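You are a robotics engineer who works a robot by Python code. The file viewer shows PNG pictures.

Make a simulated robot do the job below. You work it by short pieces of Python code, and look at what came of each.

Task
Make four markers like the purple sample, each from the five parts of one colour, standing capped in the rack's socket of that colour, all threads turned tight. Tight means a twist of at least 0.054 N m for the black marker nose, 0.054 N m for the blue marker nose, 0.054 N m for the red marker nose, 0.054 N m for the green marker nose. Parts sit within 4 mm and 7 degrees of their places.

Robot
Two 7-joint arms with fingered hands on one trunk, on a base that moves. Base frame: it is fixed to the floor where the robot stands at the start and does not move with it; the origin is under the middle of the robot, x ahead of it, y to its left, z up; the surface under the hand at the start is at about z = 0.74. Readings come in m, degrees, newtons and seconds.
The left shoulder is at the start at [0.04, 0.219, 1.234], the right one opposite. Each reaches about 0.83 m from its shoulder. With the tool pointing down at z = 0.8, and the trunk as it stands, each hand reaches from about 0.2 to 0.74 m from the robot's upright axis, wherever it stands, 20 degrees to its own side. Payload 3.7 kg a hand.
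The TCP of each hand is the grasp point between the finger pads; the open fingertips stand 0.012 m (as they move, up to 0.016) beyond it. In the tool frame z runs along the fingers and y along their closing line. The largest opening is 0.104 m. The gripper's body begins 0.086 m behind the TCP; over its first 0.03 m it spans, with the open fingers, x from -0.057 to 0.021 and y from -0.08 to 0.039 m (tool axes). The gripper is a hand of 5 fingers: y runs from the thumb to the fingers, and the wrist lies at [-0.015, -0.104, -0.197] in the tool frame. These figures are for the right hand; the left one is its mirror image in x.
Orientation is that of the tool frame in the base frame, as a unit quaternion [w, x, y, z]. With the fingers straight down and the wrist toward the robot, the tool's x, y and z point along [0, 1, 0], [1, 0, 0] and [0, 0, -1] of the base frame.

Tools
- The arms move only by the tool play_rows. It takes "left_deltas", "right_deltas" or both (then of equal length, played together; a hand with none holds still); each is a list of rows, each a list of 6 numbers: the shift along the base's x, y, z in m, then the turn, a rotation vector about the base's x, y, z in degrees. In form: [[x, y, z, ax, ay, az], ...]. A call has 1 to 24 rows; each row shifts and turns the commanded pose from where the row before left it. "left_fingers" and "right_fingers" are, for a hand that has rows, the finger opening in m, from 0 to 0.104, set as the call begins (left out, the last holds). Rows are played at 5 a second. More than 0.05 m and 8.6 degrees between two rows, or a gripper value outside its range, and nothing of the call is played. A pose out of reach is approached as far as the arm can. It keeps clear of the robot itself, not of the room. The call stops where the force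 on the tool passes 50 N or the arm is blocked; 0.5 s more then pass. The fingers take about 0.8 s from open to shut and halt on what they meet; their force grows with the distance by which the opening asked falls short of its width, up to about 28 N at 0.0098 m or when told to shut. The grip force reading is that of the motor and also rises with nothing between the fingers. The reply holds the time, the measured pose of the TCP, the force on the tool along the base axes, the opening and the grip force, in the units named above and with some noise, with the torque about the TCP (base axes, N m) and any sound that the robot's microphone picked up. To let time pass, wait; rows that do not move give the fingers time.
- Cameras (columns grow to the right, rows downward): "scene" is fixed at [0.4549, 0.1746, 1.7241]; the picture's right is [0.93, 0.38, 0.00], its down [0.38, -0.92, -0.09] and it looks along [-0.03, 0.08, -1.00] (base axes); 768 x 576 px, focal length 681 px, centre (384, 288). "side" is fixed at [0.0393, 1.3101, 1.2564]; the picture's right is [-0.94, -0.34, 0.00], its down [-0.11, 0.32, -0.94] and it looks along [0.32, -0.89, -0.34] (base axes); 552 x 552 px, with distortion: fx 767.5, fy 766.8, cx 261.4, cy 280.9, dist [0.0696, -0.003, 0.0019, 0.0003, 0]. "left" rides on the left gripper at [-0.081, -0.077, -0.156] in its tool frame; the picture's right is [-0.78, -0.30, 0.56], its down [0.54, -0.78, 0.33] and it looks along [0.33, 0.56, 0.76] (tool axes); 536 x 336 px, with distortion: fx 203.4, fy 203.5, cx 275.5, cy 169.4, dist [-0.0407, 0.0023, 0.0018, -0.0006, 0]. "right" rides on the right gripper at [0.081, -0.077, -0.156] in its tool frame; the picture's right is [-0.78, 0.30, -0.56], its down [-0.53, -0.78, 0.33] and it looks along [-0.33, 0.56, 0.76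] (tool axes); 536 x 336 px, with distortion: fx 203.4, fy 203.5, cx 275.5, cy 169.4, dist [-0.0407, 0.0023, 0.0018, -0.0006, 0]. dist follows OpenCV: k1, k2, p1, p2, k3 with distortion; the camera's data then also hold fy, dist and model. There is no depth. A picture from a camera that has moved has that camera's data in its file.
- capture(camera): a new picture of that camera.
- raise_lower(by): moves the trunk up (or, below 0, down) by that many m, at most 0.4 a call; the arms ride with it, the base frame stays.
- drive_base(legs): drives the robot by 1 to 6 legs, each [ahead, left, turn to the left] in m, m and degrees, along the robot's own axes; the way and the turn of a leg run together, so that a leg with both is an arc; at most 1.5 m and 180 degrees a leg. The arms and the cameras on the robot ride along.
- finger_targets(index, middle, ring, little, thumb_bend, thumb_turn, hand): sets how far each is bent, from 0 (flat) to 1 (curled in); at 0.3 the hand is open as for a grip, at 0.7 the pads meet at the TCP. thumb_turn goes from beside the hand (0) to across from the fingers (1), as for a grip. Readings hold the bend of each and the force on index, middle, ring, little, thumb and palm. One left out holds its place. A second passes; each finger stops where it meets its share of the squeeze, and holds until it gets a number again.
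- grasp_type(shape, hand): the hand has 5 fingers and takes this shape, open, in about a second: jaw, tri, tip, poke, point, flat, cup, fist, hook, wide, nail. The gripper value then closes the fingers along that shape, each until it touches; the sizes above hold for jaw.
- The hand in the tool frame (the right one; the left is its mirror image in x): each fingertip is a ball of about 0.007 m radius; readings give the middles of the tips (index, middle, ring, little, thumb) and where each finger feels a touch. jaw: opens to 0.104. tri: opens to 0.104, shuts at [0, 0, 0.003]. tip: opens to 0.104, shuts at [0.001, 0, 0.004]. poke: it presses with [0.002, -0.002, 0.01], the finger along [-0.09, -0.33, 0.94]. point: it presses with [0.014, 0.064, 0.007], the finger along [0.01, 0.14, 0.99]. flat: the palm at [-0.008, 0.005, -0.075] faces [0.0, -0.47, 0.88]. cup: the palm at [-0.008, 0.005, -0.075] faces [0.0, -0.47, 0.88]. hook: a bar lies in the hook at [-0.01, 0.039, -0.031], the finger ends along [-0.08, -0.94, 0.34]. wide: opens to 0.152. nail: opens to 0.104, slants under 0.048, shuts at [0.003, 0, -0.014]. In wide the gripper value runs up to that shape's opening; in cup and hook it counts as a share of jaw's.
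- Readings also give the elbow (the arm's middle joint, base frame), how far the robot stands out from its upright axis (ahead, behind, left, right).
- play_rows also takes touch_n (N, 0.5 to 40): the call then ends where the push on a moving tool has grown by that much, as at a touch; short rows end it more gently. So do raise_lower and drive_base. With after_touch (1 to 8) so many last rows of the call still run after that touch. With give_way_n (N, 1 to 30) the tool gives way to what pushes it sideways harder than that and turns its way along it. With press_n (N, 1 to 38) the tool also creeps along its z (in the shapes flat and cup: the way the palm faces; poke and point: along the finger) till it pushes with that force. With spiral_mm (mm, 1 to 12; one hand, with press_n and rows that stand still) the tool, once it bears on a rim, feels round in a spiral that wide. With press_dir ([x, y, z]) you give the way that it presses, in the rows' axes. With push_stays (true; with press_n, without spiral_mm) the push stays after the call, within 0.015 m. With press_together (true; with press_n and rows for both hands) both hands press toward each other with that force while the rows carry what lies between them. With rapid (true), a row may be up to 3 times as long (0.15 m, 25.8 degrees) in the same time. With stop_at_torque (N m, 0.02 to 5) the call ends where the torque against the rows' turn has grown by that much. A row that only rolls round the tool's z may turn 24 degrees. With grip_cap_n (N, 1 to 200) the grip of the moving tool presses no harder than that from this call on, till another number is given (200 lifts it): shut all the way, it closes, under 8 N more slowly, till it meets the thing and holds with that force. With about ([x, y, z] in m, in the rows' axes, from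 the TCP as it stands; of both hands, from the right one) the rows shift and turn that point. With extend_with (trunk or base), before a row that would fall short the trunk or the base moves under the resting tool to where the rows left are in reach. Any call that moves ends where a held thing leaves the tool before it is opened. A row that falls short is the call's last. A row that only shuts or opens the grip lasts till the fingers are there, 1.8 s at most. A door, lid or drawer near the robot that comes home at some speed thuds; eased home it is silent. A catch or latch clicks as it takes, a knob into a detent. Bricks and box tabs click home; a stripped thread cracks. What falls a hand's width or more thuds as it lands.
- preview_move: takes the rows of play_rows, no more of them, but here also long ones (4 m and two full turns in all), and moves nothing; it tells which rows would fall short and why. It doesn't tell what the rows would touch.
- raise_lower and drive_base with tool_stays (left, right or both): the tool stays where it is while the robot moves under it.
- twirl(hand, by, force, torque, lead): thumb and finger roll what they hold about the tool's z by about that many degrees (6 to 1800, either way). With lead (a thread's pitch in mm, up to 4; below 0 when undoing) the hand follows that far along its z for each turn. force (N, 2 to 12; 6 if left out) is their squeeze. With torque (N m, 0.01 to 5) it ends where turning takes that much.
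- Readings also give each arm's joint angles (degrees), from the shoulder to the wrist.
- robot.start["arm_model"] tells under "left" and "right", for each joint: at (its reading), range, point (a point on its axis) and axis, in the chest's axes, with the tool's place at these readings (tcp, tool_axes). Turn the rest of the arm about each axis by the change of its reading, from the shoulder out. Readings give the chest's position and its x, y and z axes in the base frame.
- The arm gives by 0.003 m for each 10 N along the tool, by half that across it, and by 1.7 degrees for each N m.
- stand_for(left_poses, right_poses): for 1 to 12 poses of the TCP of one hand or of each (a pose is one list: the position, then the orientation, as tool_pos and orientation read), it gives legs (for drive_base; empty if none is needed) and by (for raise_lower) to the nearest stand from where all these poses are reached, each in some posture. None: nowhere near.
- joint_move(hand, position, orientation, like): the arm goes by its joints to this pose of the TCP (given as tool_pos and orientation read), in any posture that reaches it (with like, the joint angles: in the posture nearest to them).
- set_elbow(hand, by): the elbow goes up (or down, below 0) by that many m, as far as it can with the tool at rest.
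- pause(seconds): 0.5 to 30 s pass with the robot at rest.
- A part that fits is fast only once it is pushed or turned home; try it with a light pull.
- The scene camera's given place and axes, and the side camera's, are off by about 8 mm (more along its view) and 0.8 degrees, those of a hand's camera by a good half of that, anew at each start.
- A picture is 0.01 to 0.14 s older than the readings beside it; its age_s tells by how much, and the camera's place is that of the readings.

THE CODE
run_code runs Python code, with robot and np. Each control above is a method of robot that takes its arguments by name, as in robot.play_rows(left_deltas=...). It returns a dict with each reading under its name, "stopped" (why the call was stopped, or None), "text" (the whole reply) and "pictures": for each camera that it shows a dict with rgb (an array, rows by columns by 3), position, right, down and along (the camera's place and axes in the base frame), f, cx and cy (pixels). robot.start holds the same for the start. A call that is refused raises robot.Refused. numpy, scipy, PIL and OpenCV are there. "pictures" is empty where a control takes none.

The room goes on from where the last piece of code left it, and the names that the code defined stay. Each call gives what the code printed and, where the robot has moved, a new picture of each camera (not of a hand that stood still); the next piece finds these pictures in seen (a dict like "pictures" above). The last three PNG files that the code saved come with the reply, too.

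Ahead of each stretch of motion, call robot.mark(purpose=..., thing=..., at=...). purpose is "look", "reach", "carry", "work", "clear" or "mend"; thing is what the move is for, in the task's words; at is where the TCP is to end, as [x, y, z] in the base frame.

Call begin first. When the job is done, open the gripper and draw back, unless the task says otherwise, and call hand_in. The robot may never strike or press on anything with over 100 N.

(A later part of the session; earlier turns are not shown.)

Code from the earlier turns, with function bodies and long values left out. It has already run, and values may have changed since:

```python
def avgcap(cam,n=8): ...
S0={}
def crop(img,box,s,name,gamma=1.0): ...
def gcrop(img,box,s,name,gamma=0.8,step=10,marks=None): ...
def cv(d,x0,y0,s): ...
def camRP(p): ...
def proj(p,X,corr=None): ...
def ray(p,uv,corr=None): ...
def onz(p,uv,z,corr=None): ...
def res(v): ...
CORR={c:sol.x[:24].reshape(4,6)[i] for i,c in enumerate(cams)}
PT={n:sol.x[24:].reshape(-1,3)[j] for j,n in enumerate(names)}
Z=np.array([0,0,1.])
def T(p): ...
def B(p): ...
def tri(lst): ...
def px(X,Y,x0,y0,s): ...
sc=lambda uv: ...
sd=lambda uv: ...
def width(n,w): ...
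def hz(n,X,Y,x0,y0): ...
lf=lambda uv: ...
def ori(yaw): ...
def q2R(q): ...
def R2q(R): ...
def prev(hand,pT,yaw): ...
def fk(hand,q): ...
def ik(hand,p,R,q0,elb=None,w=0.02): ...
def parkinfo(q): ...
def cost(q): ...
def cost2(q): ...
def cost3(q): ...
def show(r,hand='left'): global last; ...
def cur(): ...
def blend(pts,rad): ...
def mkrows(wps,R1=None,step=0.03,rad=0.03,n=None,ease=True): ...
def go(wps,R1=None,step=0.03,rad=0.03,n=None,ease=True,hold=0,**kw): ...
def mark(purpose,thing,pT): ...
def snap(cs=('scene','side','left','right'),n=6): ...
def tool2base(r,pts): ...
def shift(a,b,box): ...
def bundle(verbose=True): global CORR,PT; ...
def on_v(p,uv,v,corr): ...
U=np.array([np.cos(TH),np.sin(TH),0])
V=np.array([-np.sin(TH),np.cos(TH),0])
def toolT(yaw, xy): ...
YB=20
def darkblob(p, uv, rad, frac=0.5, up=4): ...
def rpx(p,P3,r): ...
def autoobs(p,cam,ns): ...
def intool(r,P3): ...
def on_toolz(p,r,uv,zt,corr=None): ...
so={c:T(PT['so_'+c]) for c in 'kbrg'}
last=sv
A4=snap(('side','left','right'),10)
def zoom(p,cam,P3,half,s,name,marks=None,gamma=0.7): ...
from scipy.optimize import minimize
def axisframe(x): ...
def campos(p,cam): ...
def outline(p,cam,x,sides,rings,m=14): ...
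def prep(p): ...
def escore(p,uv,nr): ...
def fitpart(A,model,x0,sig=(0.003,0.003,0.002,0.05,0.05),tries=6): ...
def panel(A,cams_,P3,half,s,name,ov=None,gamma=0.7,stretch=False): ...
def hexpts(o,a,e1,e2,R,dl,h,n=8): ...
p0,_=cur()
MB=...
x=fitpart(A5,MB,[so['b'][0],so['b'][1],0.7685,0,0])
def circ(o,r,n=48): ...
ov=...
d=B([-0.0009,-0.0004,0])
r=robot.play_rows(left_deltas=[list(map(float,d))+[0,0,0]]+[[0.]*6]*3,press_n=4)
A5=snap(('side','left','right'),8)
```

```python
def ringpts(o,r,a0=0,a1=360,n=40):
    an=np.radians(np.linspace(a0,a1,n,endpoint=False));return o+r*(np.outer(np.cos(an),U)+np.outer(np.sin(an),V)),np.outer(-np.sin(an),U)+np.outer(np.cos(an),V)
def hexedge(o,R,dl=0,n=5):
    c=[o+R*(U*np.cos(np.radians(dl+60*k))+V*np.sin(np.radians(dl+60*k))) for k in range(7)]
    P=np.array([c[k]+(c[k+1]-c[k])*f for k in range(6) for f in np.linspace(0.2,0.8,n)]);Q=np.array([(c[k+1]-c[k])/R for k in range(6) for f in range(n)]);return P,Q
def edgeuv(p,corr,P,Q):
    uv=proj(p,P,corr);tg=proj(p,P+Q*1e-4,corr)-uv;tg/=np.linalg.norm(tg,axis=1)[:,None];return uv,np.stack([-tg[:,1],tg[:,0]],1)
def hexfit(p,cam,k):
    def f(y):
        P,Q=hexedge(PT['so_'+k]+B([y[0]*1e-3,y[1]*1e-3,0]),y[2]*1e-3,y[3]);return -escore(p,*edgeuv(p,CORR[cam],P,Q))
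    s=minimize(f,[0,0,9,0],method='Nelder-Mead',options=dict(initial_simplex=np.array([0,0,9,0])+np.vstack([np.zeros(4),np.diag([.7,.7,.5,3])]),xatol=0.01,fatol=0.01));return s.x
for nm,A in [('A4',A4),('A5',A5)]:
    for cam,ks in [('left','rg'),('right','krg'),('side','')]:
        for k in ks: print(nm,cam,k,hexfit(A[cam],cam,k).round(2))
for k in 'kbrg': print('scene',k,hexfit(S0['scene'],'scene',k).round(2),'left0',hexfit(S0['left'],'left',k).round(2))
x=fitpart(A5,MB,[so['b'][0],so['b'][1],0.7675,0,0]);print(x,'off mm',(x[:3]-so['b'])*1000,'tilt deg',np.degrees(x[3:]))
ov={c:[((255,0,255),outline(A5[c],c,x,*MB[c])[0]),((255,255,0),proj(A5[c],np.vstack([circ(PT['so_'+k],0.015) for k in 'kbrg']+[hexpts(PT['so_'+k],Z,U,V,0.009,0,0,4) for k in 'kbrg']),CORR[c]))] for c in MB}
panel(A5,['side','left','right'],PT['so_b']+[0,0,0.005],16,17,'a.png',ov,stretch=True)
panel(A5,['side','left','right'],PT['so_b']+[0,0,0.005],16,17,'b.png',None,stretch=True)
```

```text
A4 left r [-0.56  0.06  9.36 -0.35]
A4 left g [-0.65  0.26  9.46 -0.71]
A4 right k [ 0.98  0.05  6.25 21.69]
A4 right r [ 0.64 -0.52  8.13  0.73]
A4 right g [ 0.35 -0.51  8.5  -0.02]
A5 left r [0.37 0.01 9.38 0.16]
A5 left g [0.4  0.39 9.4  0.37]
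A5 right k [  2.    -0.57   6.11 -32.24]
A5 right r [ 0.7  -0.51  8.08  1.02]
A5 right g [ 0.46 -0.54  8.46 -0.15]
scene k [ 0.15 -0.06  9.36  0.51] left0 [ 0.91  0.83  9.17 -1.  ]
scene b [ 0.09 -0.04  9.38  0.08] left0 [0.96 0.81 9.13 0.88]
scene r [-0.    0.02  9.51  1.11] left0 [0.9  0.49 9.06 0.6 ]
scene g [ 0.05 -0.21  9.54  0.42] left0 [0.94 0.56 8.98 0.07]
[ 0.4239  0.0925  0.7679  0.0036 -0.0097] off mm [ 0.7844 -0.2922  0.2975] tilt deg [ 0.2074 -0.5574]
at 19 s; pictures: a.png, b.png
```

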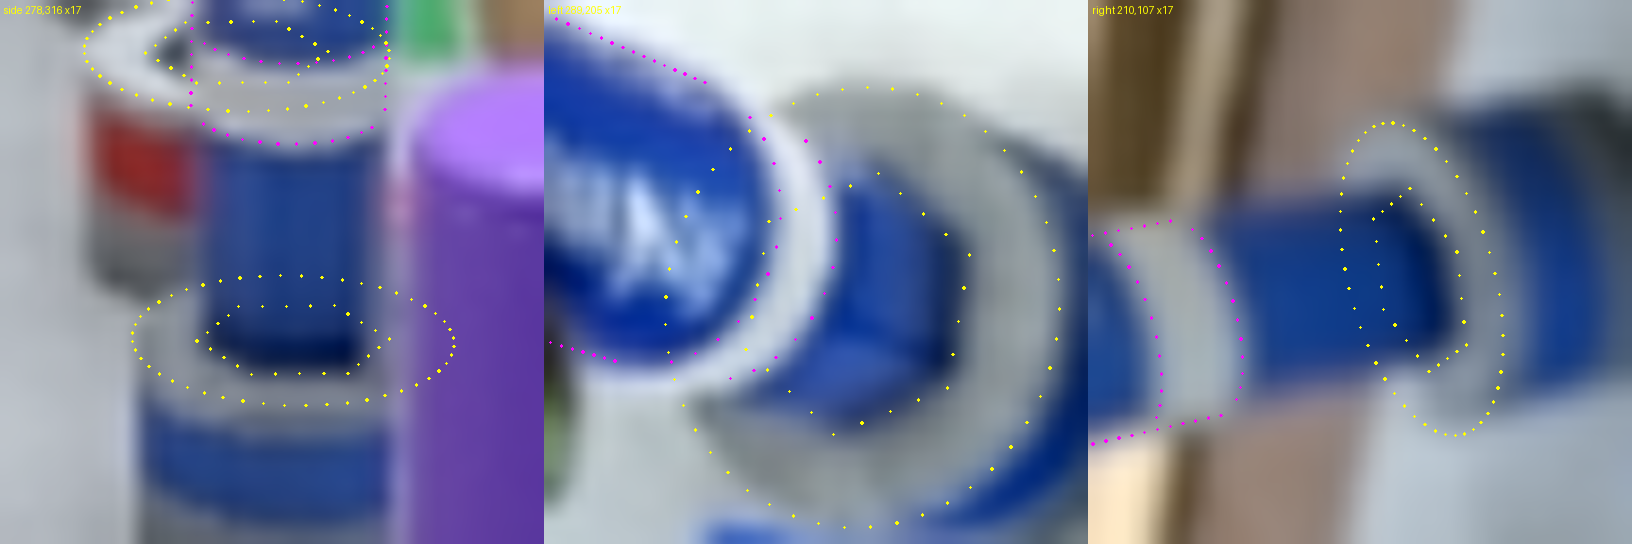

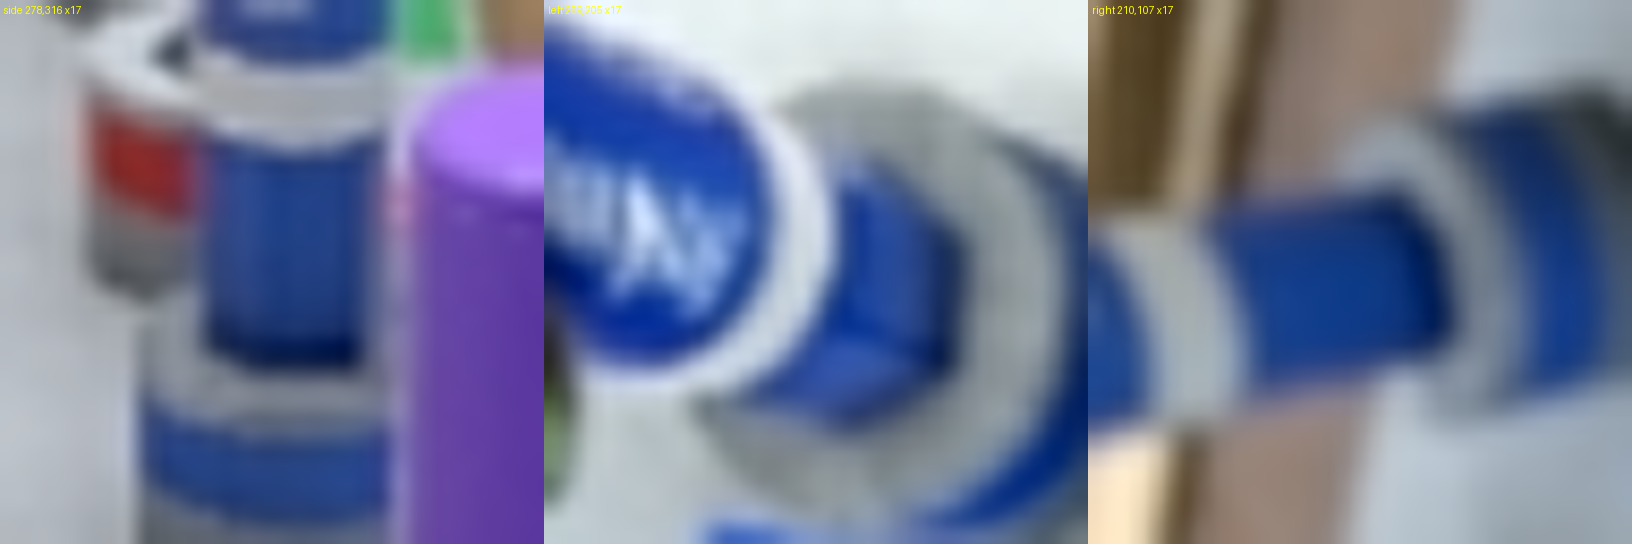

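```python
mark('work','blue marker barrel',[0.4235,0.095,0.815])
d=list(map(float,B([-0.0005,0.0002,0])))
rows=[d+[0,0,-3.],d+[0,0,-3.],[0,0,0,0,0,3.],[0,0,0,0,0,3.],[0,0,0,0,0,3.],[0,0,0,0,0,-3.],[0.]*6,[0.]*6]
r=robot.play_rows(left_deltas=rows,press_n=3);show(r);print(r['left_fingertips'])
A5=snap(('side','left','right'),8)
panel(A5,['side','left','right'],PT['so_b']+[0,0,0.02],34,8,'a.png')
```

```text
t 21.4 stop None | T [0.4219 0.095  0.8329] rot(uvz) [-0.2 -0.1 35.6] F [0.3 0.7 2.1] M [ 0.032 -0.056  0.   ] w 0.0114 g 14.8 ff [7.9, 6.6, 0.0, 0.0, 11.9, 0.0]
   >> left joints allow a turn about the tool's z of: [300.0, -30.0]
[[-0.0086, 0.0114, 0.0039], [0.008, 0.0091, 0.0038], [0.0244, -0.0045, -0.0659], [0.0383, -0.0057, -0.0709], [0.0007, -0.014, 0.0018]]
at 21 s; pictures: scene, side, a.png
```

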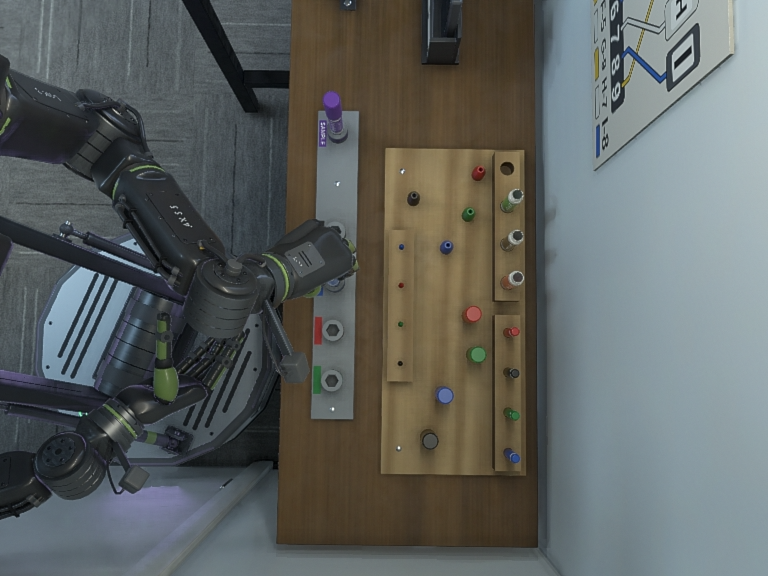

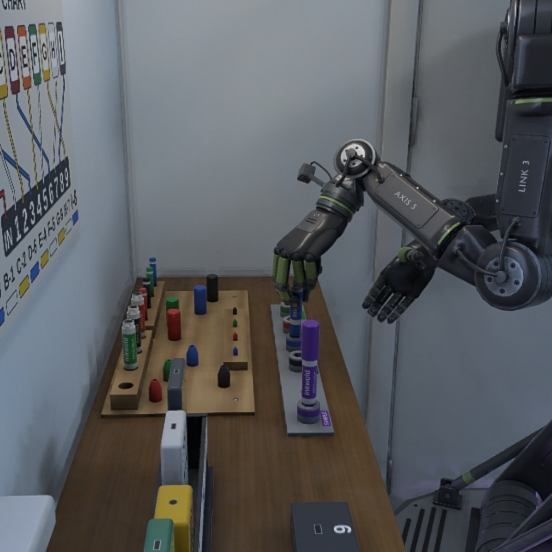

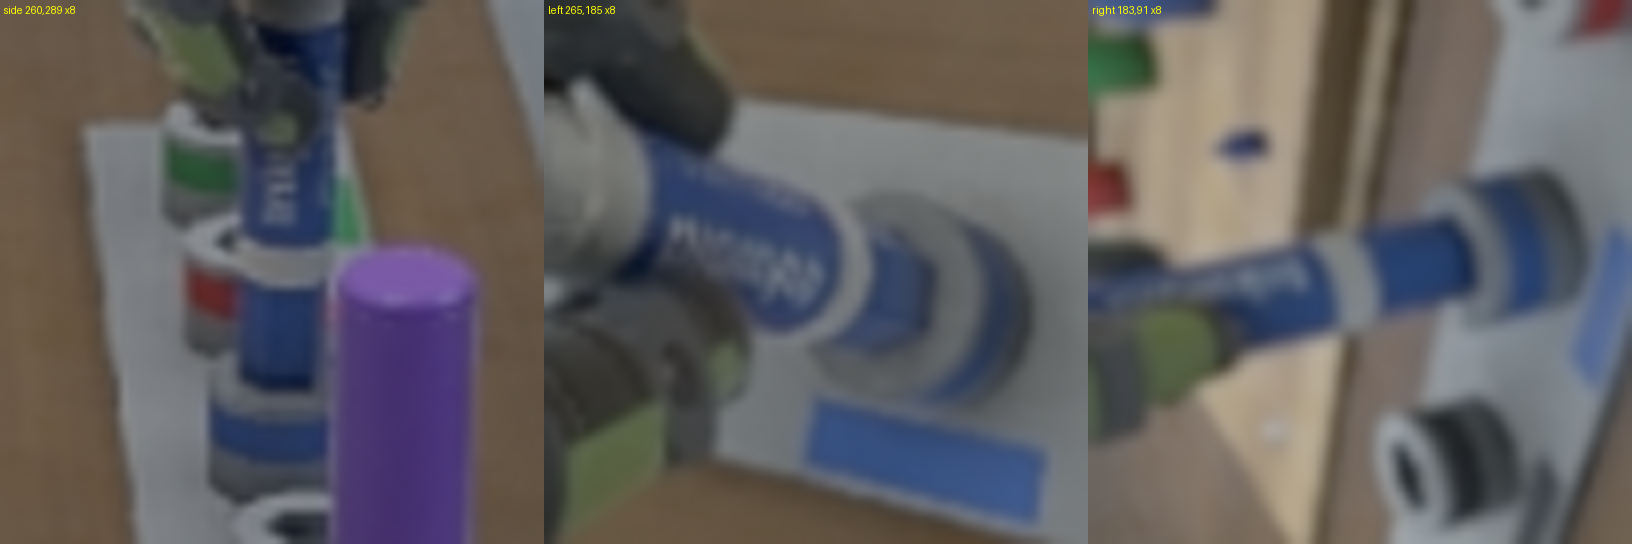

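```python
x=fitpart(A5,MB,[so['b'][0],so['b'][1],0.7675,0,0]);print(x,'off mm',(x[:3]-so['b'])*1000,'tilt deg',np.degrees(x[3:]))
for k in 'rg': print(hexfit(A5['left'],'left',k).round(2))
dd=np.clip(-x[3:5]*0.066,-0.002,0.002);print(dd)
d=list(map(float,B([dd[0],dd[1],0])))
r=robot.play_rows(left_deltas=[d+[0,0,0]]+[[0.]*6]*5,press_n=9);show(r);print(r['left_fingertips'])
A5=snap(('side','left','right'),8)
panel(A5,['side','left','right'],PT['so_b']+[0,0,0.02],34,8,'a.png')
```

```text
[ 0.4241  0.0928  0.7679 -0.0131  0.0059] off mm [ 0.9303 -0.0004  0.3323] tilt deg [-0.7481  0.3401]
[0.78 0.45 9.4  0.14]
[ 0.69  0.61  9.45 -0.49]
[ 0.0009 -0.0004]
t 22.8 stop None | T [0.424  0.0941 0.8329] rot(uvz) [-0.3 -0.4 35.5] F [0.3 0.2 9.5] M [0.007 0.019 0.01 ] w 0.0106 g 15.0 ff [8.1, 7.1, 0.1, 0.0, 13.5, 0.0]
   >> left joints allow a turn about the tool's z of: [300.0, -30.0]
[[-0.0101, 0.0112, 0.0039], [0.0088, 0.0084, 0.0029], [0.0244, -0.0045, -0.0659], [0.0383, -0.0057, -0.0709], [-0.0014, -0.0138, 0.0023]]
at 23 s; pictures: scene, side, a.png
```

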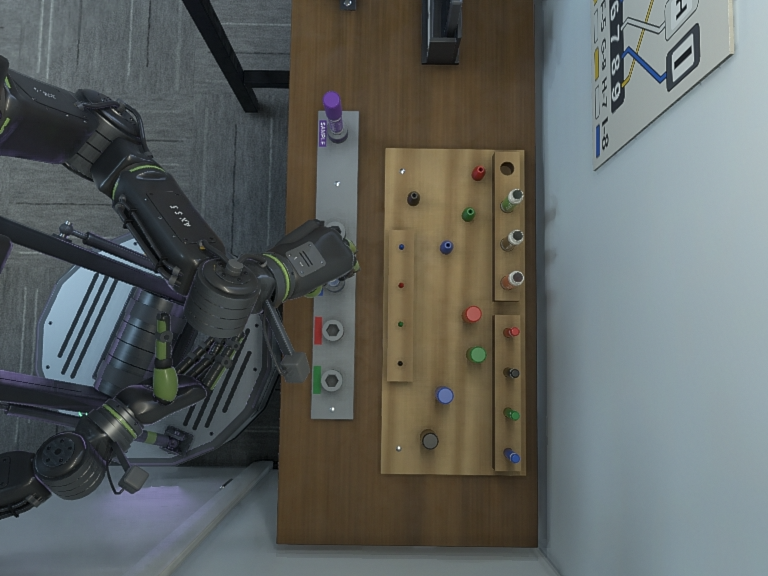

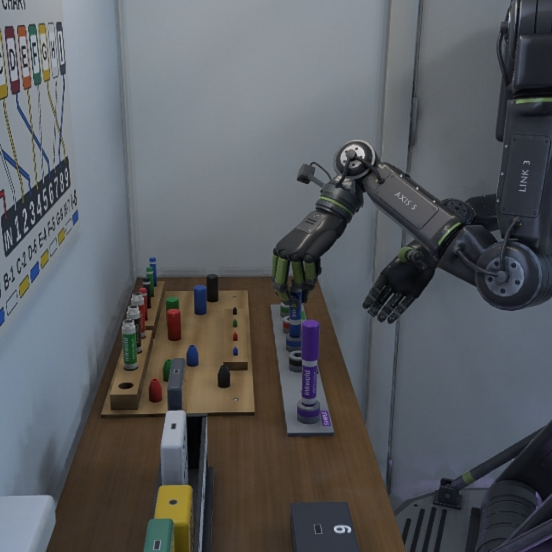

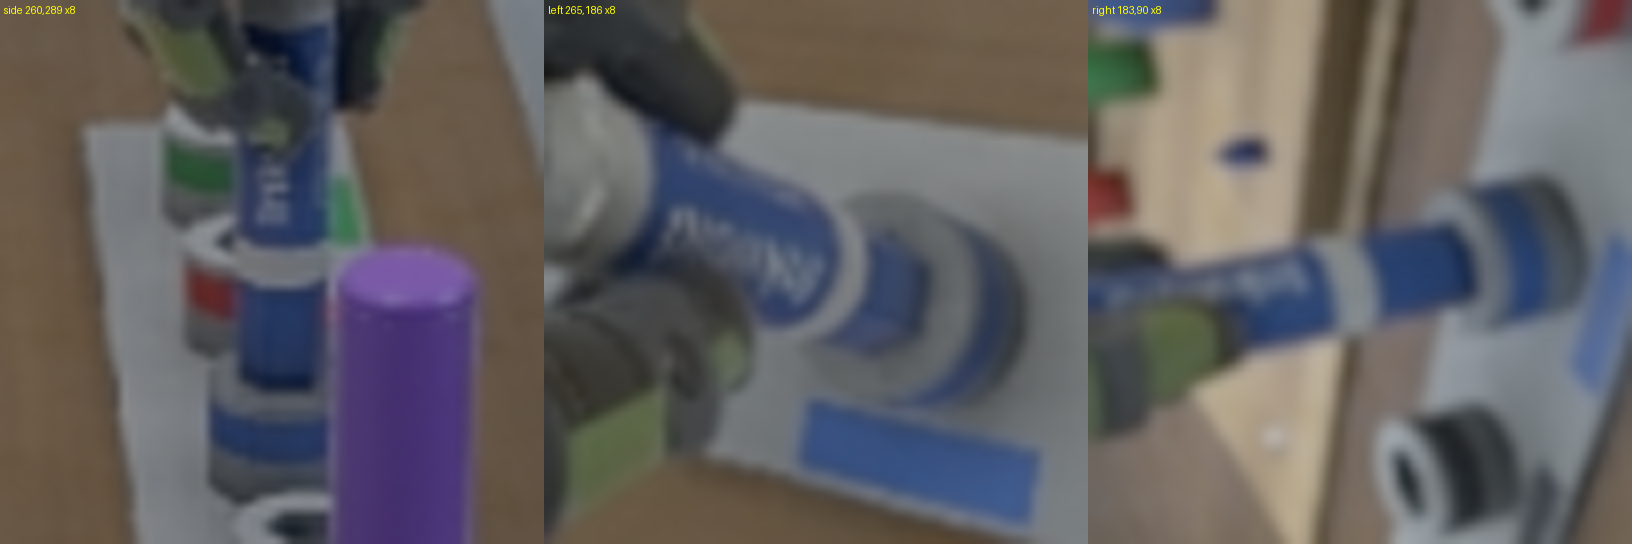

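```python
mark('mend','blue marker barrel',[0.4228,0.0945,0.815])
r=robot.play_rows(left_deltas=[[0,0,0.0045,0,0,0],list(map(float,B([-0.0011,0.0002,0.0005])))+[0,0,0],[0.]*6,[0.]*6]);show(r);print(r['left_fingertips'])
A5=snap(('side','left','right'),10)
x=fitpart(A5,MB,[so['b'][0],so['b'][1],0.770,0,0]);print(x,'off mm',(x[:3]-so['b'])*1000,'tilt deg',np.degrees(x[3:]))
for k in 'rg': print(hexfit(A5['left'],'left',k).round(2))
ov={c:[((255,0,255),outline(A5[c],c,x,*MB[c])[0]),((255,255,0),proj(A5[c],np.vstack([circ(PT['so_'+k],0.015) for k in 'b']+[hexpts(PT['so_'+k],Z,U,V,0.0094,0,0,4) for k in 'b']),CORR[c])),((0,255,255),proj(A5[c],hexpts(*axisframe(x),0.0085,0,0.001,4),CORR[c]))] for c in MB}
panel(A5,['side','left','right'],PT['so_b']+[0,0,0.005],16,17,'a.png',ov,stretch=True)
panel(A5,['side','left','right'],PT['so_b']+[0,0,0.005],16,17,'b.png',None,stretch=True)
```

```text
t 23.8 stop None | T [0.422  0.095  0.8349] rot(uvz) [-0.2 -0.1 35.5] F [ 0.2 -0.4 -1.7] M [-0.052 -0.022 -0.02 ] w 0.0114 g 10.1 ff [7.1, 5.0, 0.0, 0.1, 8.5, 0.0]
   >> left joints allow a turn about the tool's z of: [300.0, -30.0]
[[-0.0085, 0.0119, 0.004], [0.0092, 0.0103, 0.0042], [0.0244, -0.0045, -0.0659], [0.0383, -0.0057, -0.0709], [-0.0007, -0.0148, 0.0033]]
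[ 0.4237  0.0937  0.7683 -0.0218  0.0008] off mm [0.5727 0.9553 0.7158] tilt deg [-1.2498  0.0476]
[0.46 1.15 9.39 0.3 ]
[ 0.4   1.44  9.44 -0.25]
at 24 s; pictures: scene, side, a.png, b.png
```

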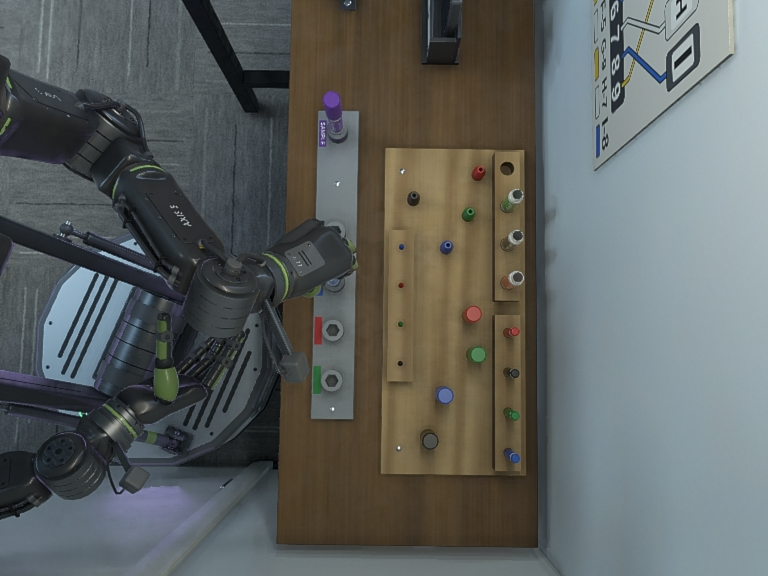

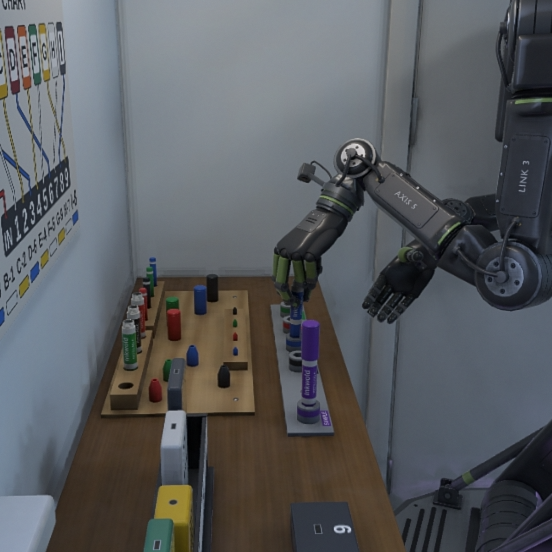

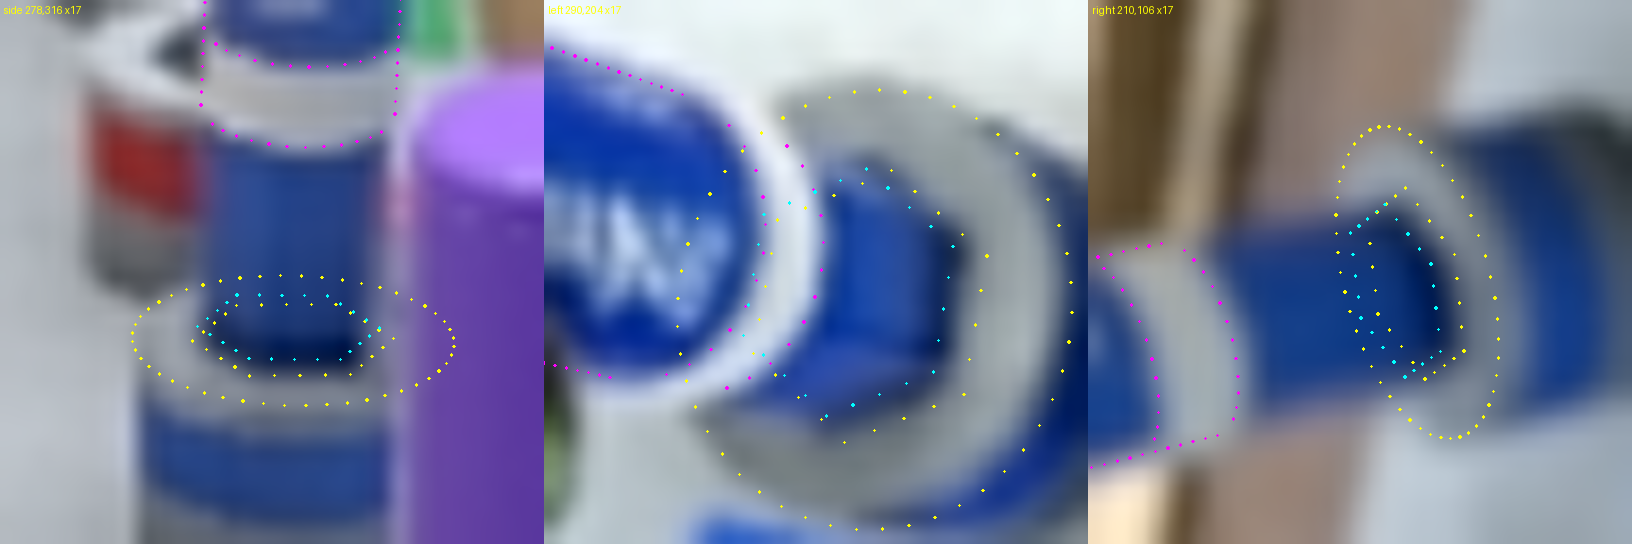

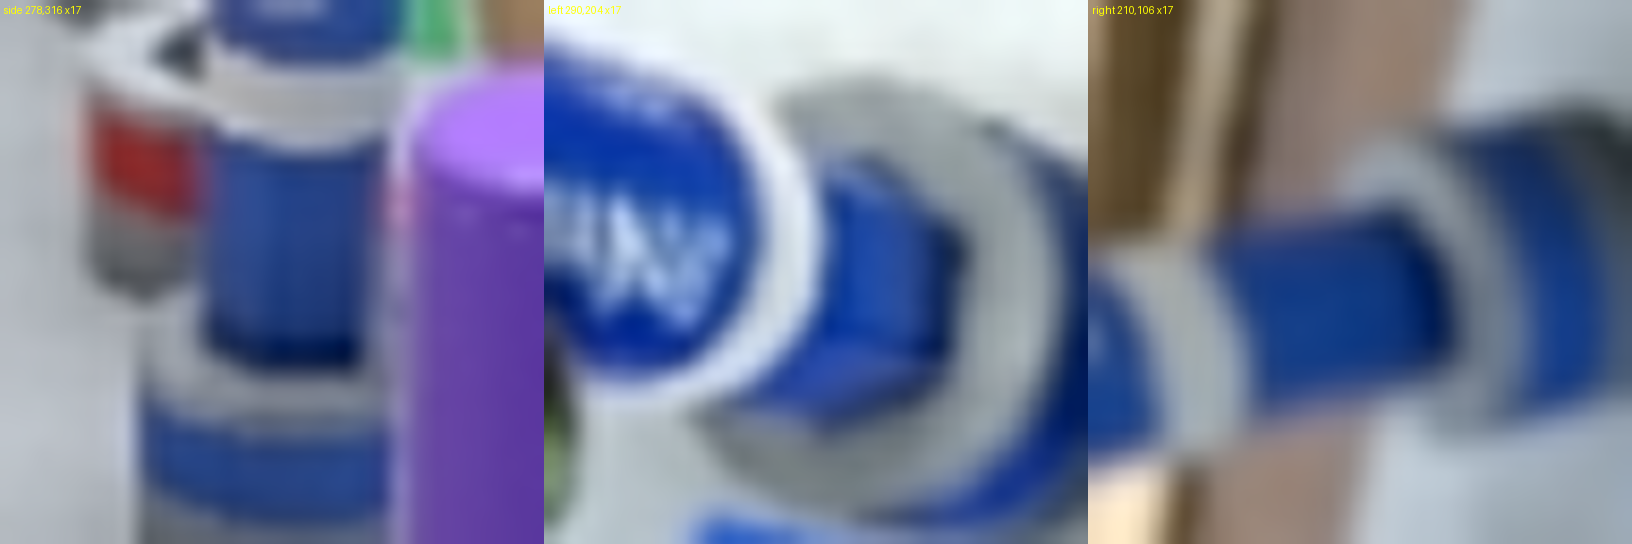

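```python
r=robot.pause(seconds=1.0);show(r);print(r['left_contact_force'])
A5=snap(('side','left','right'),10)
x=fitpart(A5,MB,[so['b'][0],so['b'][1],0.769,0,0]);print(x,'off mm',(x[:3]-so['b'])*1000,'tilt deg',np.degrees(x[3:]))
for k in 'rg': print(hexfit(A5['left'],'left',k).round(2))
```

```text
t 24.8 stop None | T [0.4221 0.0951 0.8349] rot(uvz) [-0.2 -0.1 35.5] F [ 0.2 -0.6  0. ] M [-0.007 -0.019  0.01 ] w 0.0111 g 11.1 ff [7.0, 4.6, 0.0, 0.0, 8.2, 0.0]
[0.4, -0.5, 0.0]
[ 0.4236  0.0937  0.7682 -0.0176  0.0042] off mm [0.4696 0.8878 0.655 ] tilt deg [-1.0069  0.2394]
[0.53 1.1  9.4  0.15]
[0.45 1.37 9.42 0.21]
at 25 s; pictures: scene, side
```

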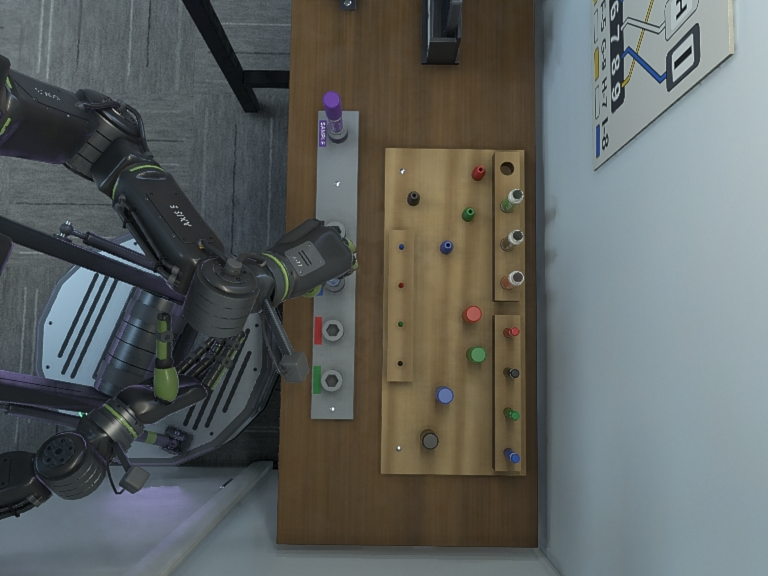

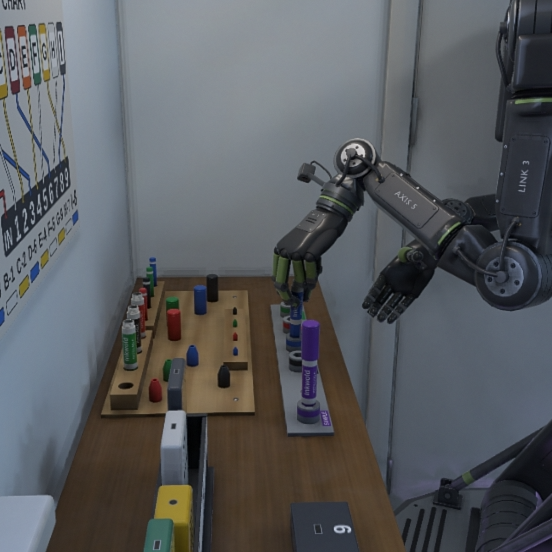

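```python
mark('work','blue marker barrel',[0.4232,0.0948,0.815])
d=list(map(float,B([0.0008,-0.0002,0])))
r=robot.play_rows(left_deltas=[d+[0,0,0]]+[[0.]*6]*7,press_n=16,grip_cap_n=25);show(r);print(r['left_fingertips'])
A5=snap(('side','left','right'),8)
panel(A5,['side','left','right'],PT['so_b']+[0,0,0.02],34,8,'a.png')
```

```text
t 26.9 stop None | T [0.423  0.0945 0.8119] rot(uvz) [-0.5 -0.5 35.6] F [-2.7  0.1 15.3] M [ 0.072 -0.007  0.03 ] w 0.0108 g 24.7 ff [15.7, 14.0, 0.0, 0.0, 24.5, 0.0]
   >> left joints allow a turn about the tool's z of: [300.0, -40.0]
[[-0.0097, 0.0108, 0.003], [0.011, 0.0084, 0.0026], [0.0244, -0.0045, -0.0659], [0.0383, -0.0057, -0.0709], [-0.0006, -0.012, 0.0022]]
at 27 s; pictures: scene, left, side, a.png
```

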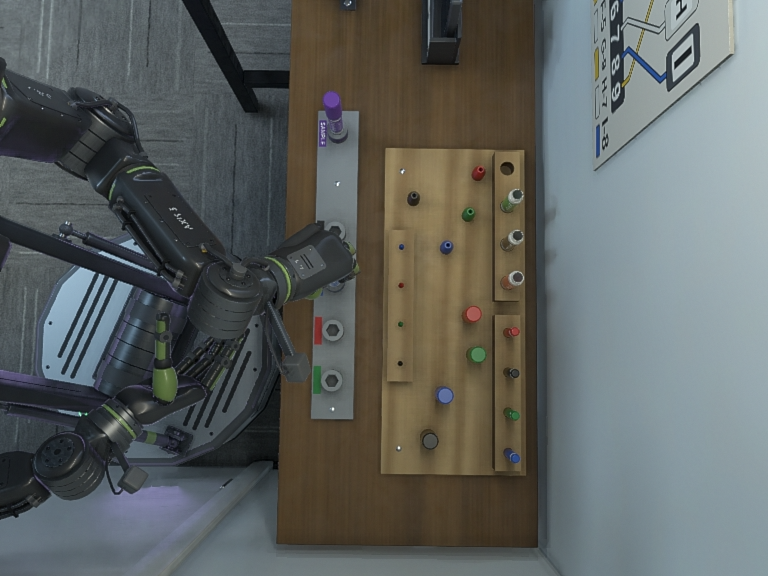

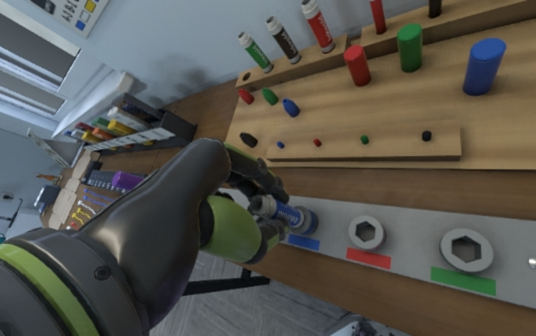

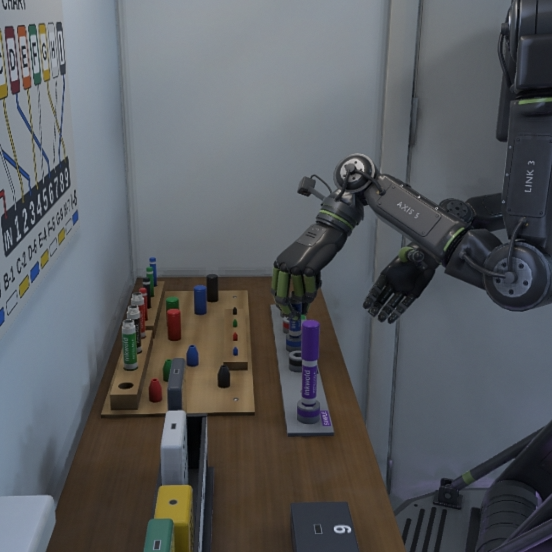

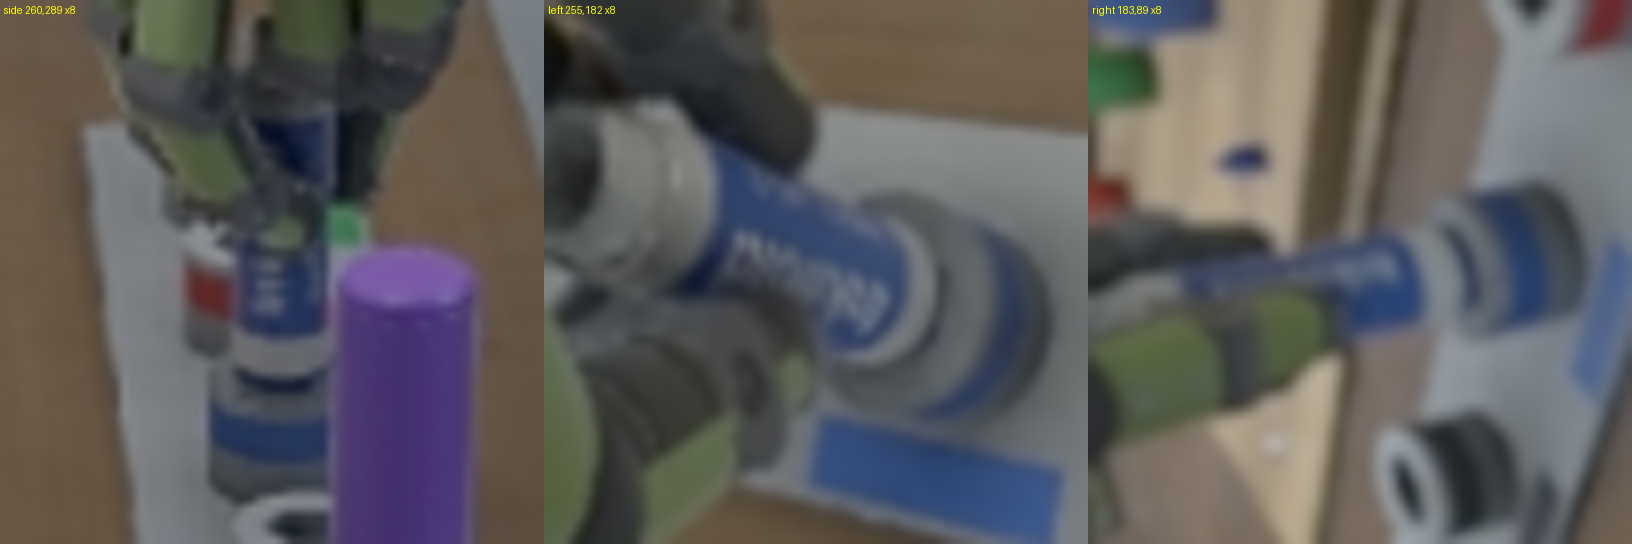

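```python
r=robot.play_rows(left_deltas=[[0,0,0.005,0,0,0],[0,0,0.003,0,0,0],[0.]*6,[0.]*6,[0.]*6]);show(r);print(r['left_fingertips'])
A6=snap(('side','left','right'),8)
panel(A6,['side','left','right'],PT['so_b']+[0,0,0.02],34,8,'a.png')
```

```text
t 28.3 stop None | T [0.422  0.0955 0.813 ] rot(uvz) [-0.  -0.2 35.5] F [-1.6  0.2  0.1] M [-0.004 -0.009 -0.05 ] w 0.0098 g 17.4 ff [19.2, 16.5, 0.1, 0.0, 14.7, 0.0]
   >> left joints allow a turn about the tool's z of: [300.0, -40.0]
[[-0.0093, 0.013, 0.0029], [0.0102, 0.0075, 0.0027], [0.0244, -0.0045, -0.0659], [0.0383, -0.0057, -0.0709], [-0.0022, -0.0123, 0.0025]]
at 28 s; pictures: scene, side, a.png
```

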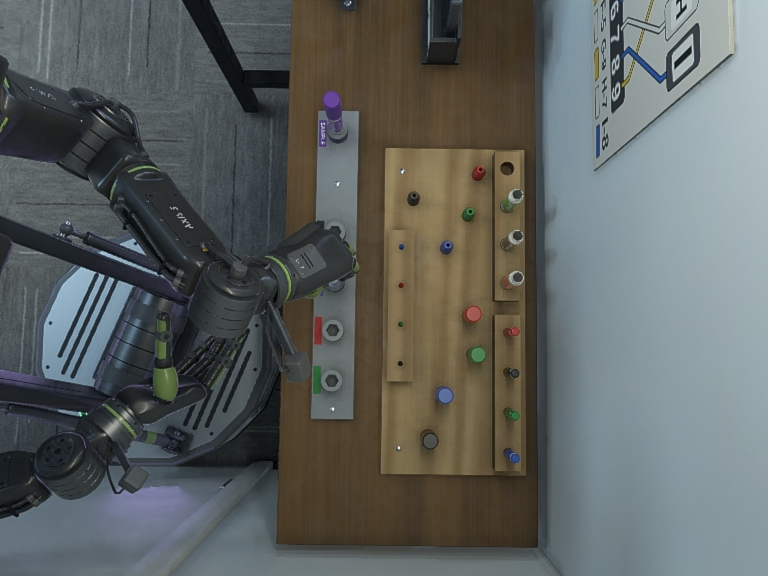

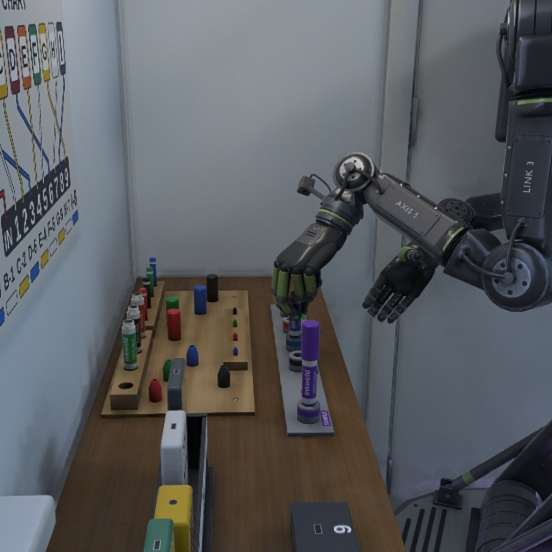

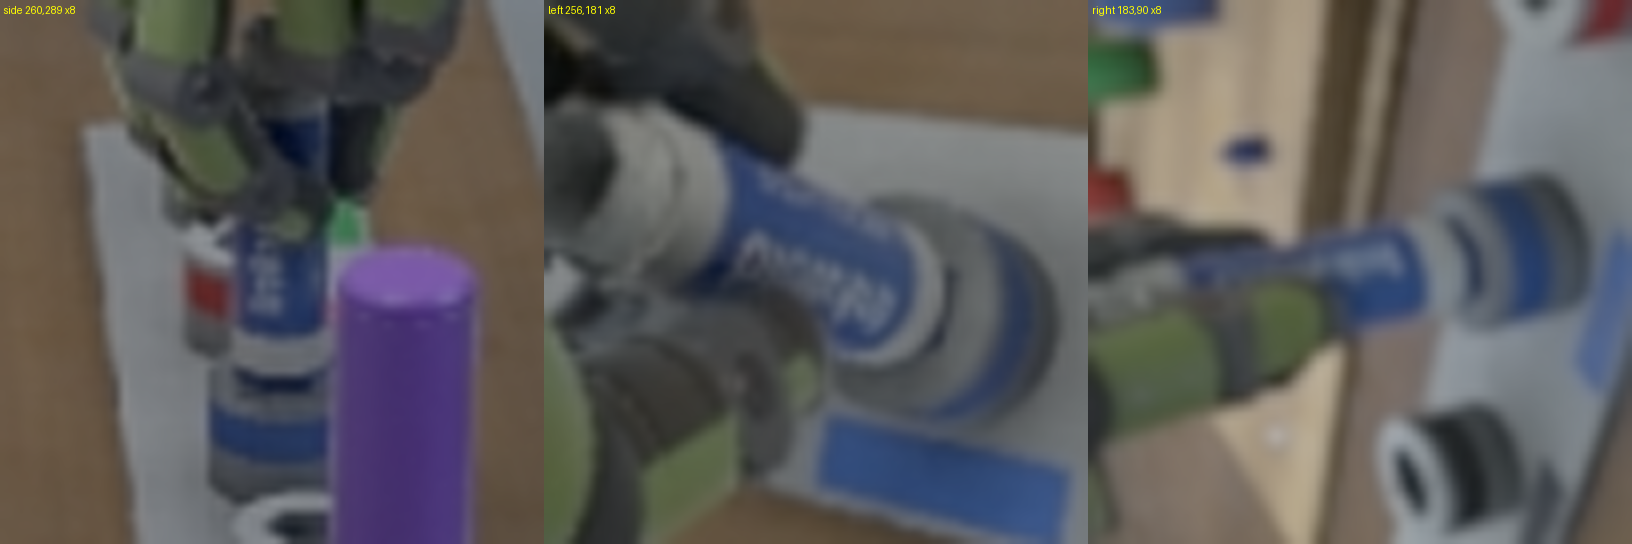

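```python
r=robot.play_rows(left_deltas=[[0,0,0.002,0,0,0],[0.]*6,[0.]*6,[0.]*6]);show(r);print(r['left_fingertips'])
A6=snap(('side','left','right'),8)
panel(A6,['side','left','right'],PT['so_b']+[0,0,0.02],34,8,'a.png')
```

```text
t 29.6 stop None | T [0.4229 0.0943 0.8141] rot(uvz) [-0.2 -0.1 35.5] F [ 0.4  0.8 -1.8] M [ 0.004 -0.045  0.   ] w 0.0107 g 25.1 ff [17.9, 8.1, 0.0, 0.0, 21.5, 0.0]
   >> left joints allow a turn about the tool's z of: [300.0, -40.0]
[[-0.0022, 0.0138, 0.0043], [0.0103, 0.0054, 0.0028], [0.0244, -0.0045, -0.0659], [0.0383, -0.0057, -0.0709], [-0.001, -0.0139, 0.002]]
at 30 s; pictures: scene, side, a.png
```

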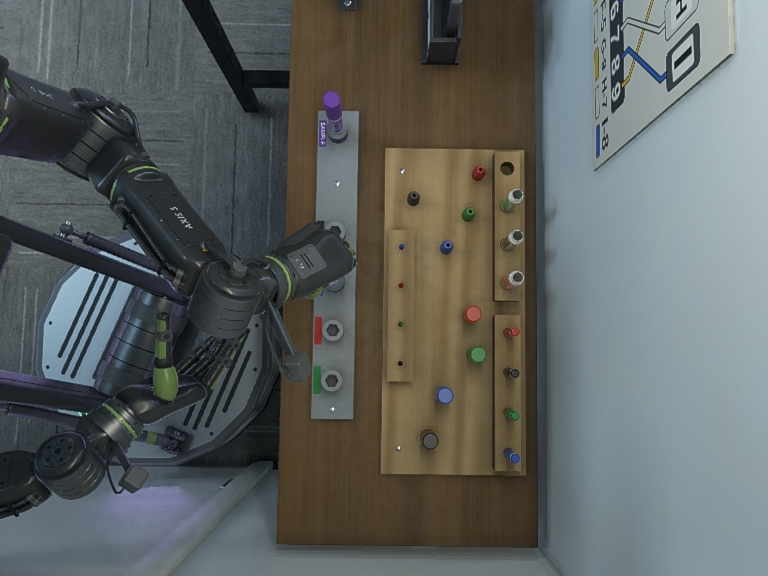

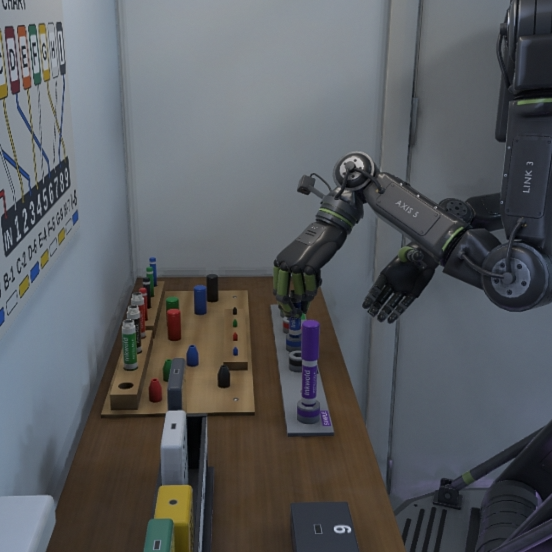

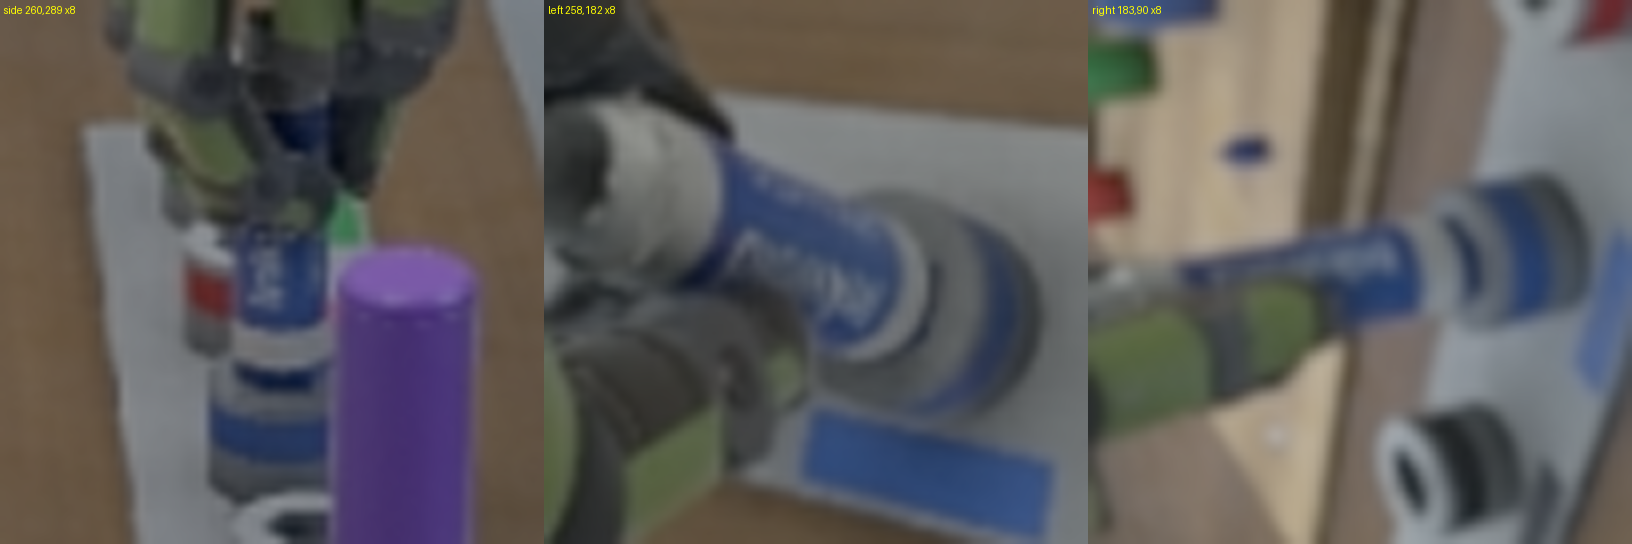

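```python
r=robot.play_rows(left_deltas=[[0.]*6]*3,press_n=6,grip_cap_n=12);show(r);print(r['left_fingertips'])
mark('clear','blue marker barrel',[0.423,0.094,0.87])
r=robot.play_rows(left_deltas=[[0.]*6],left_fingers=0.034);show(r);print(r['left_fingertips'])
g=T(PT['ba_g'])-toolT(YB,(0,-0.0005));g[2]=0.815
p0,_=cur()
mark('reach','green marker barrel',g)
rows=[[0,0,0.012,0,0,0],[0,0,0.02,0,0,0]]
sv=last;last=dict(last);last['left_tool_pos']=list(np.array(sv['left_tool_pos'])+[0,0,0.032])
rows+=mkrows([[p0[0],p0[1],0.878],[g[0],g[1],0.878],[g[0],g[1],0.845]],ori(YB),step=0.032,rad=0.018)+[[0.]*6]
last=sv
r=robot.play_rows(left_deltas=rows);show(r);print(g,r['left_fingertips'])
A7=snap()
o=autoobs(A7['left'],'left',['ba_g','ba_k','ba_r','no_r','no_g','no_b'])
panel(A7,['side','right'],PT['so_b']+[0,0,0.035],40,8,'a.png')
```

```text
t 30.7 stop None | T [0.4229 0.0948 0.8125] rot(uvz) [-0.2 -0.3 35.9] F [-1.   2.9  4.1] M [0.007 0.019 0.09 ] w 0.0082 g 12.3 ff [8.9, 1.9, 0.0, 0.0, 8.8, 0.0]
   >> left joints allow a turn about the tool's z of: [300.0, -40.0]
[[-0.0111, 0.0116, 0.0038], [0.0088, 0.005, 0.0034], [0.0244, -0.0045, -0.0659], [0.0383, -0.0057, -0.0709], [0.004, -0.0125, 0.0029]]
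t 33.0 stop None | T [0.424  0.0967 0.8129] rot(uvz) [-0.3 -0.4 35.8] F [-0.7  0.2  0.3] M [-0.007 -0.019 -0.04 ] w 0.0352 g 0.2 ff [0.1, 0.0, 0.1, 0.0, 0.0, 0.0]
   >> left joints allow a turn about the tool's z of: [300.0, -40.0]
[[-0.0088, 0.0249, 0.0041], [0.0087, 0.023, 0.0035], [0.0251, -0.0055, -0.0567], [0.0365, -0.0079, -0.0629], [-0.0002, -0.0262, 0.0033]]
t 37.0 stop None | T [0.6675 0.2025 0.8415] rot(uvz) [ 0.5  0.3 19.6] F [ 0.   0.  -0.8] M [-0.007 -0.019 -0.02 ] w 0.0351 g 0.0 ff [0.1, 0.0, 0.1, 0.1, 0.0, 0.1]
   >> left joints allow a turn about the tool's z of: [110.0, -90.0]
[0.6687 0.2035 0.815 ] [[-0.0088, 0.0249, 0.0041], [0.0087, 0.023, 0.0035], [0.0254, -0.0066, -0.0551], [0.0361, -0.0092, -0.0619], [-0.0002, -0.0262, 0.0033]]
ba_g pred [274.8 211.1] d [ 0.08 -0.7 ] dia mm [10.2 12.3]
ba_k pred [331.2 201.1] d [-0.15 -0.47] dia mm [11.6 12.2]
ba_r pred [408.9 187.3] d [-0.86 -0.51] dia mm [11.9 14.5]
no_r pred [271.4 257.1] d [0.35 0.06] dia mm [5.8 8.3]
no_g pred [318.5 269.9] d [-0.44 -0.61] dia mm [4.5 5.7]
no_b pred [372.5 308.3] d [-0.88 -0.92] dia mm [5.6 6.8]
at 37 s; pictures: scene, left, side, a.png
```

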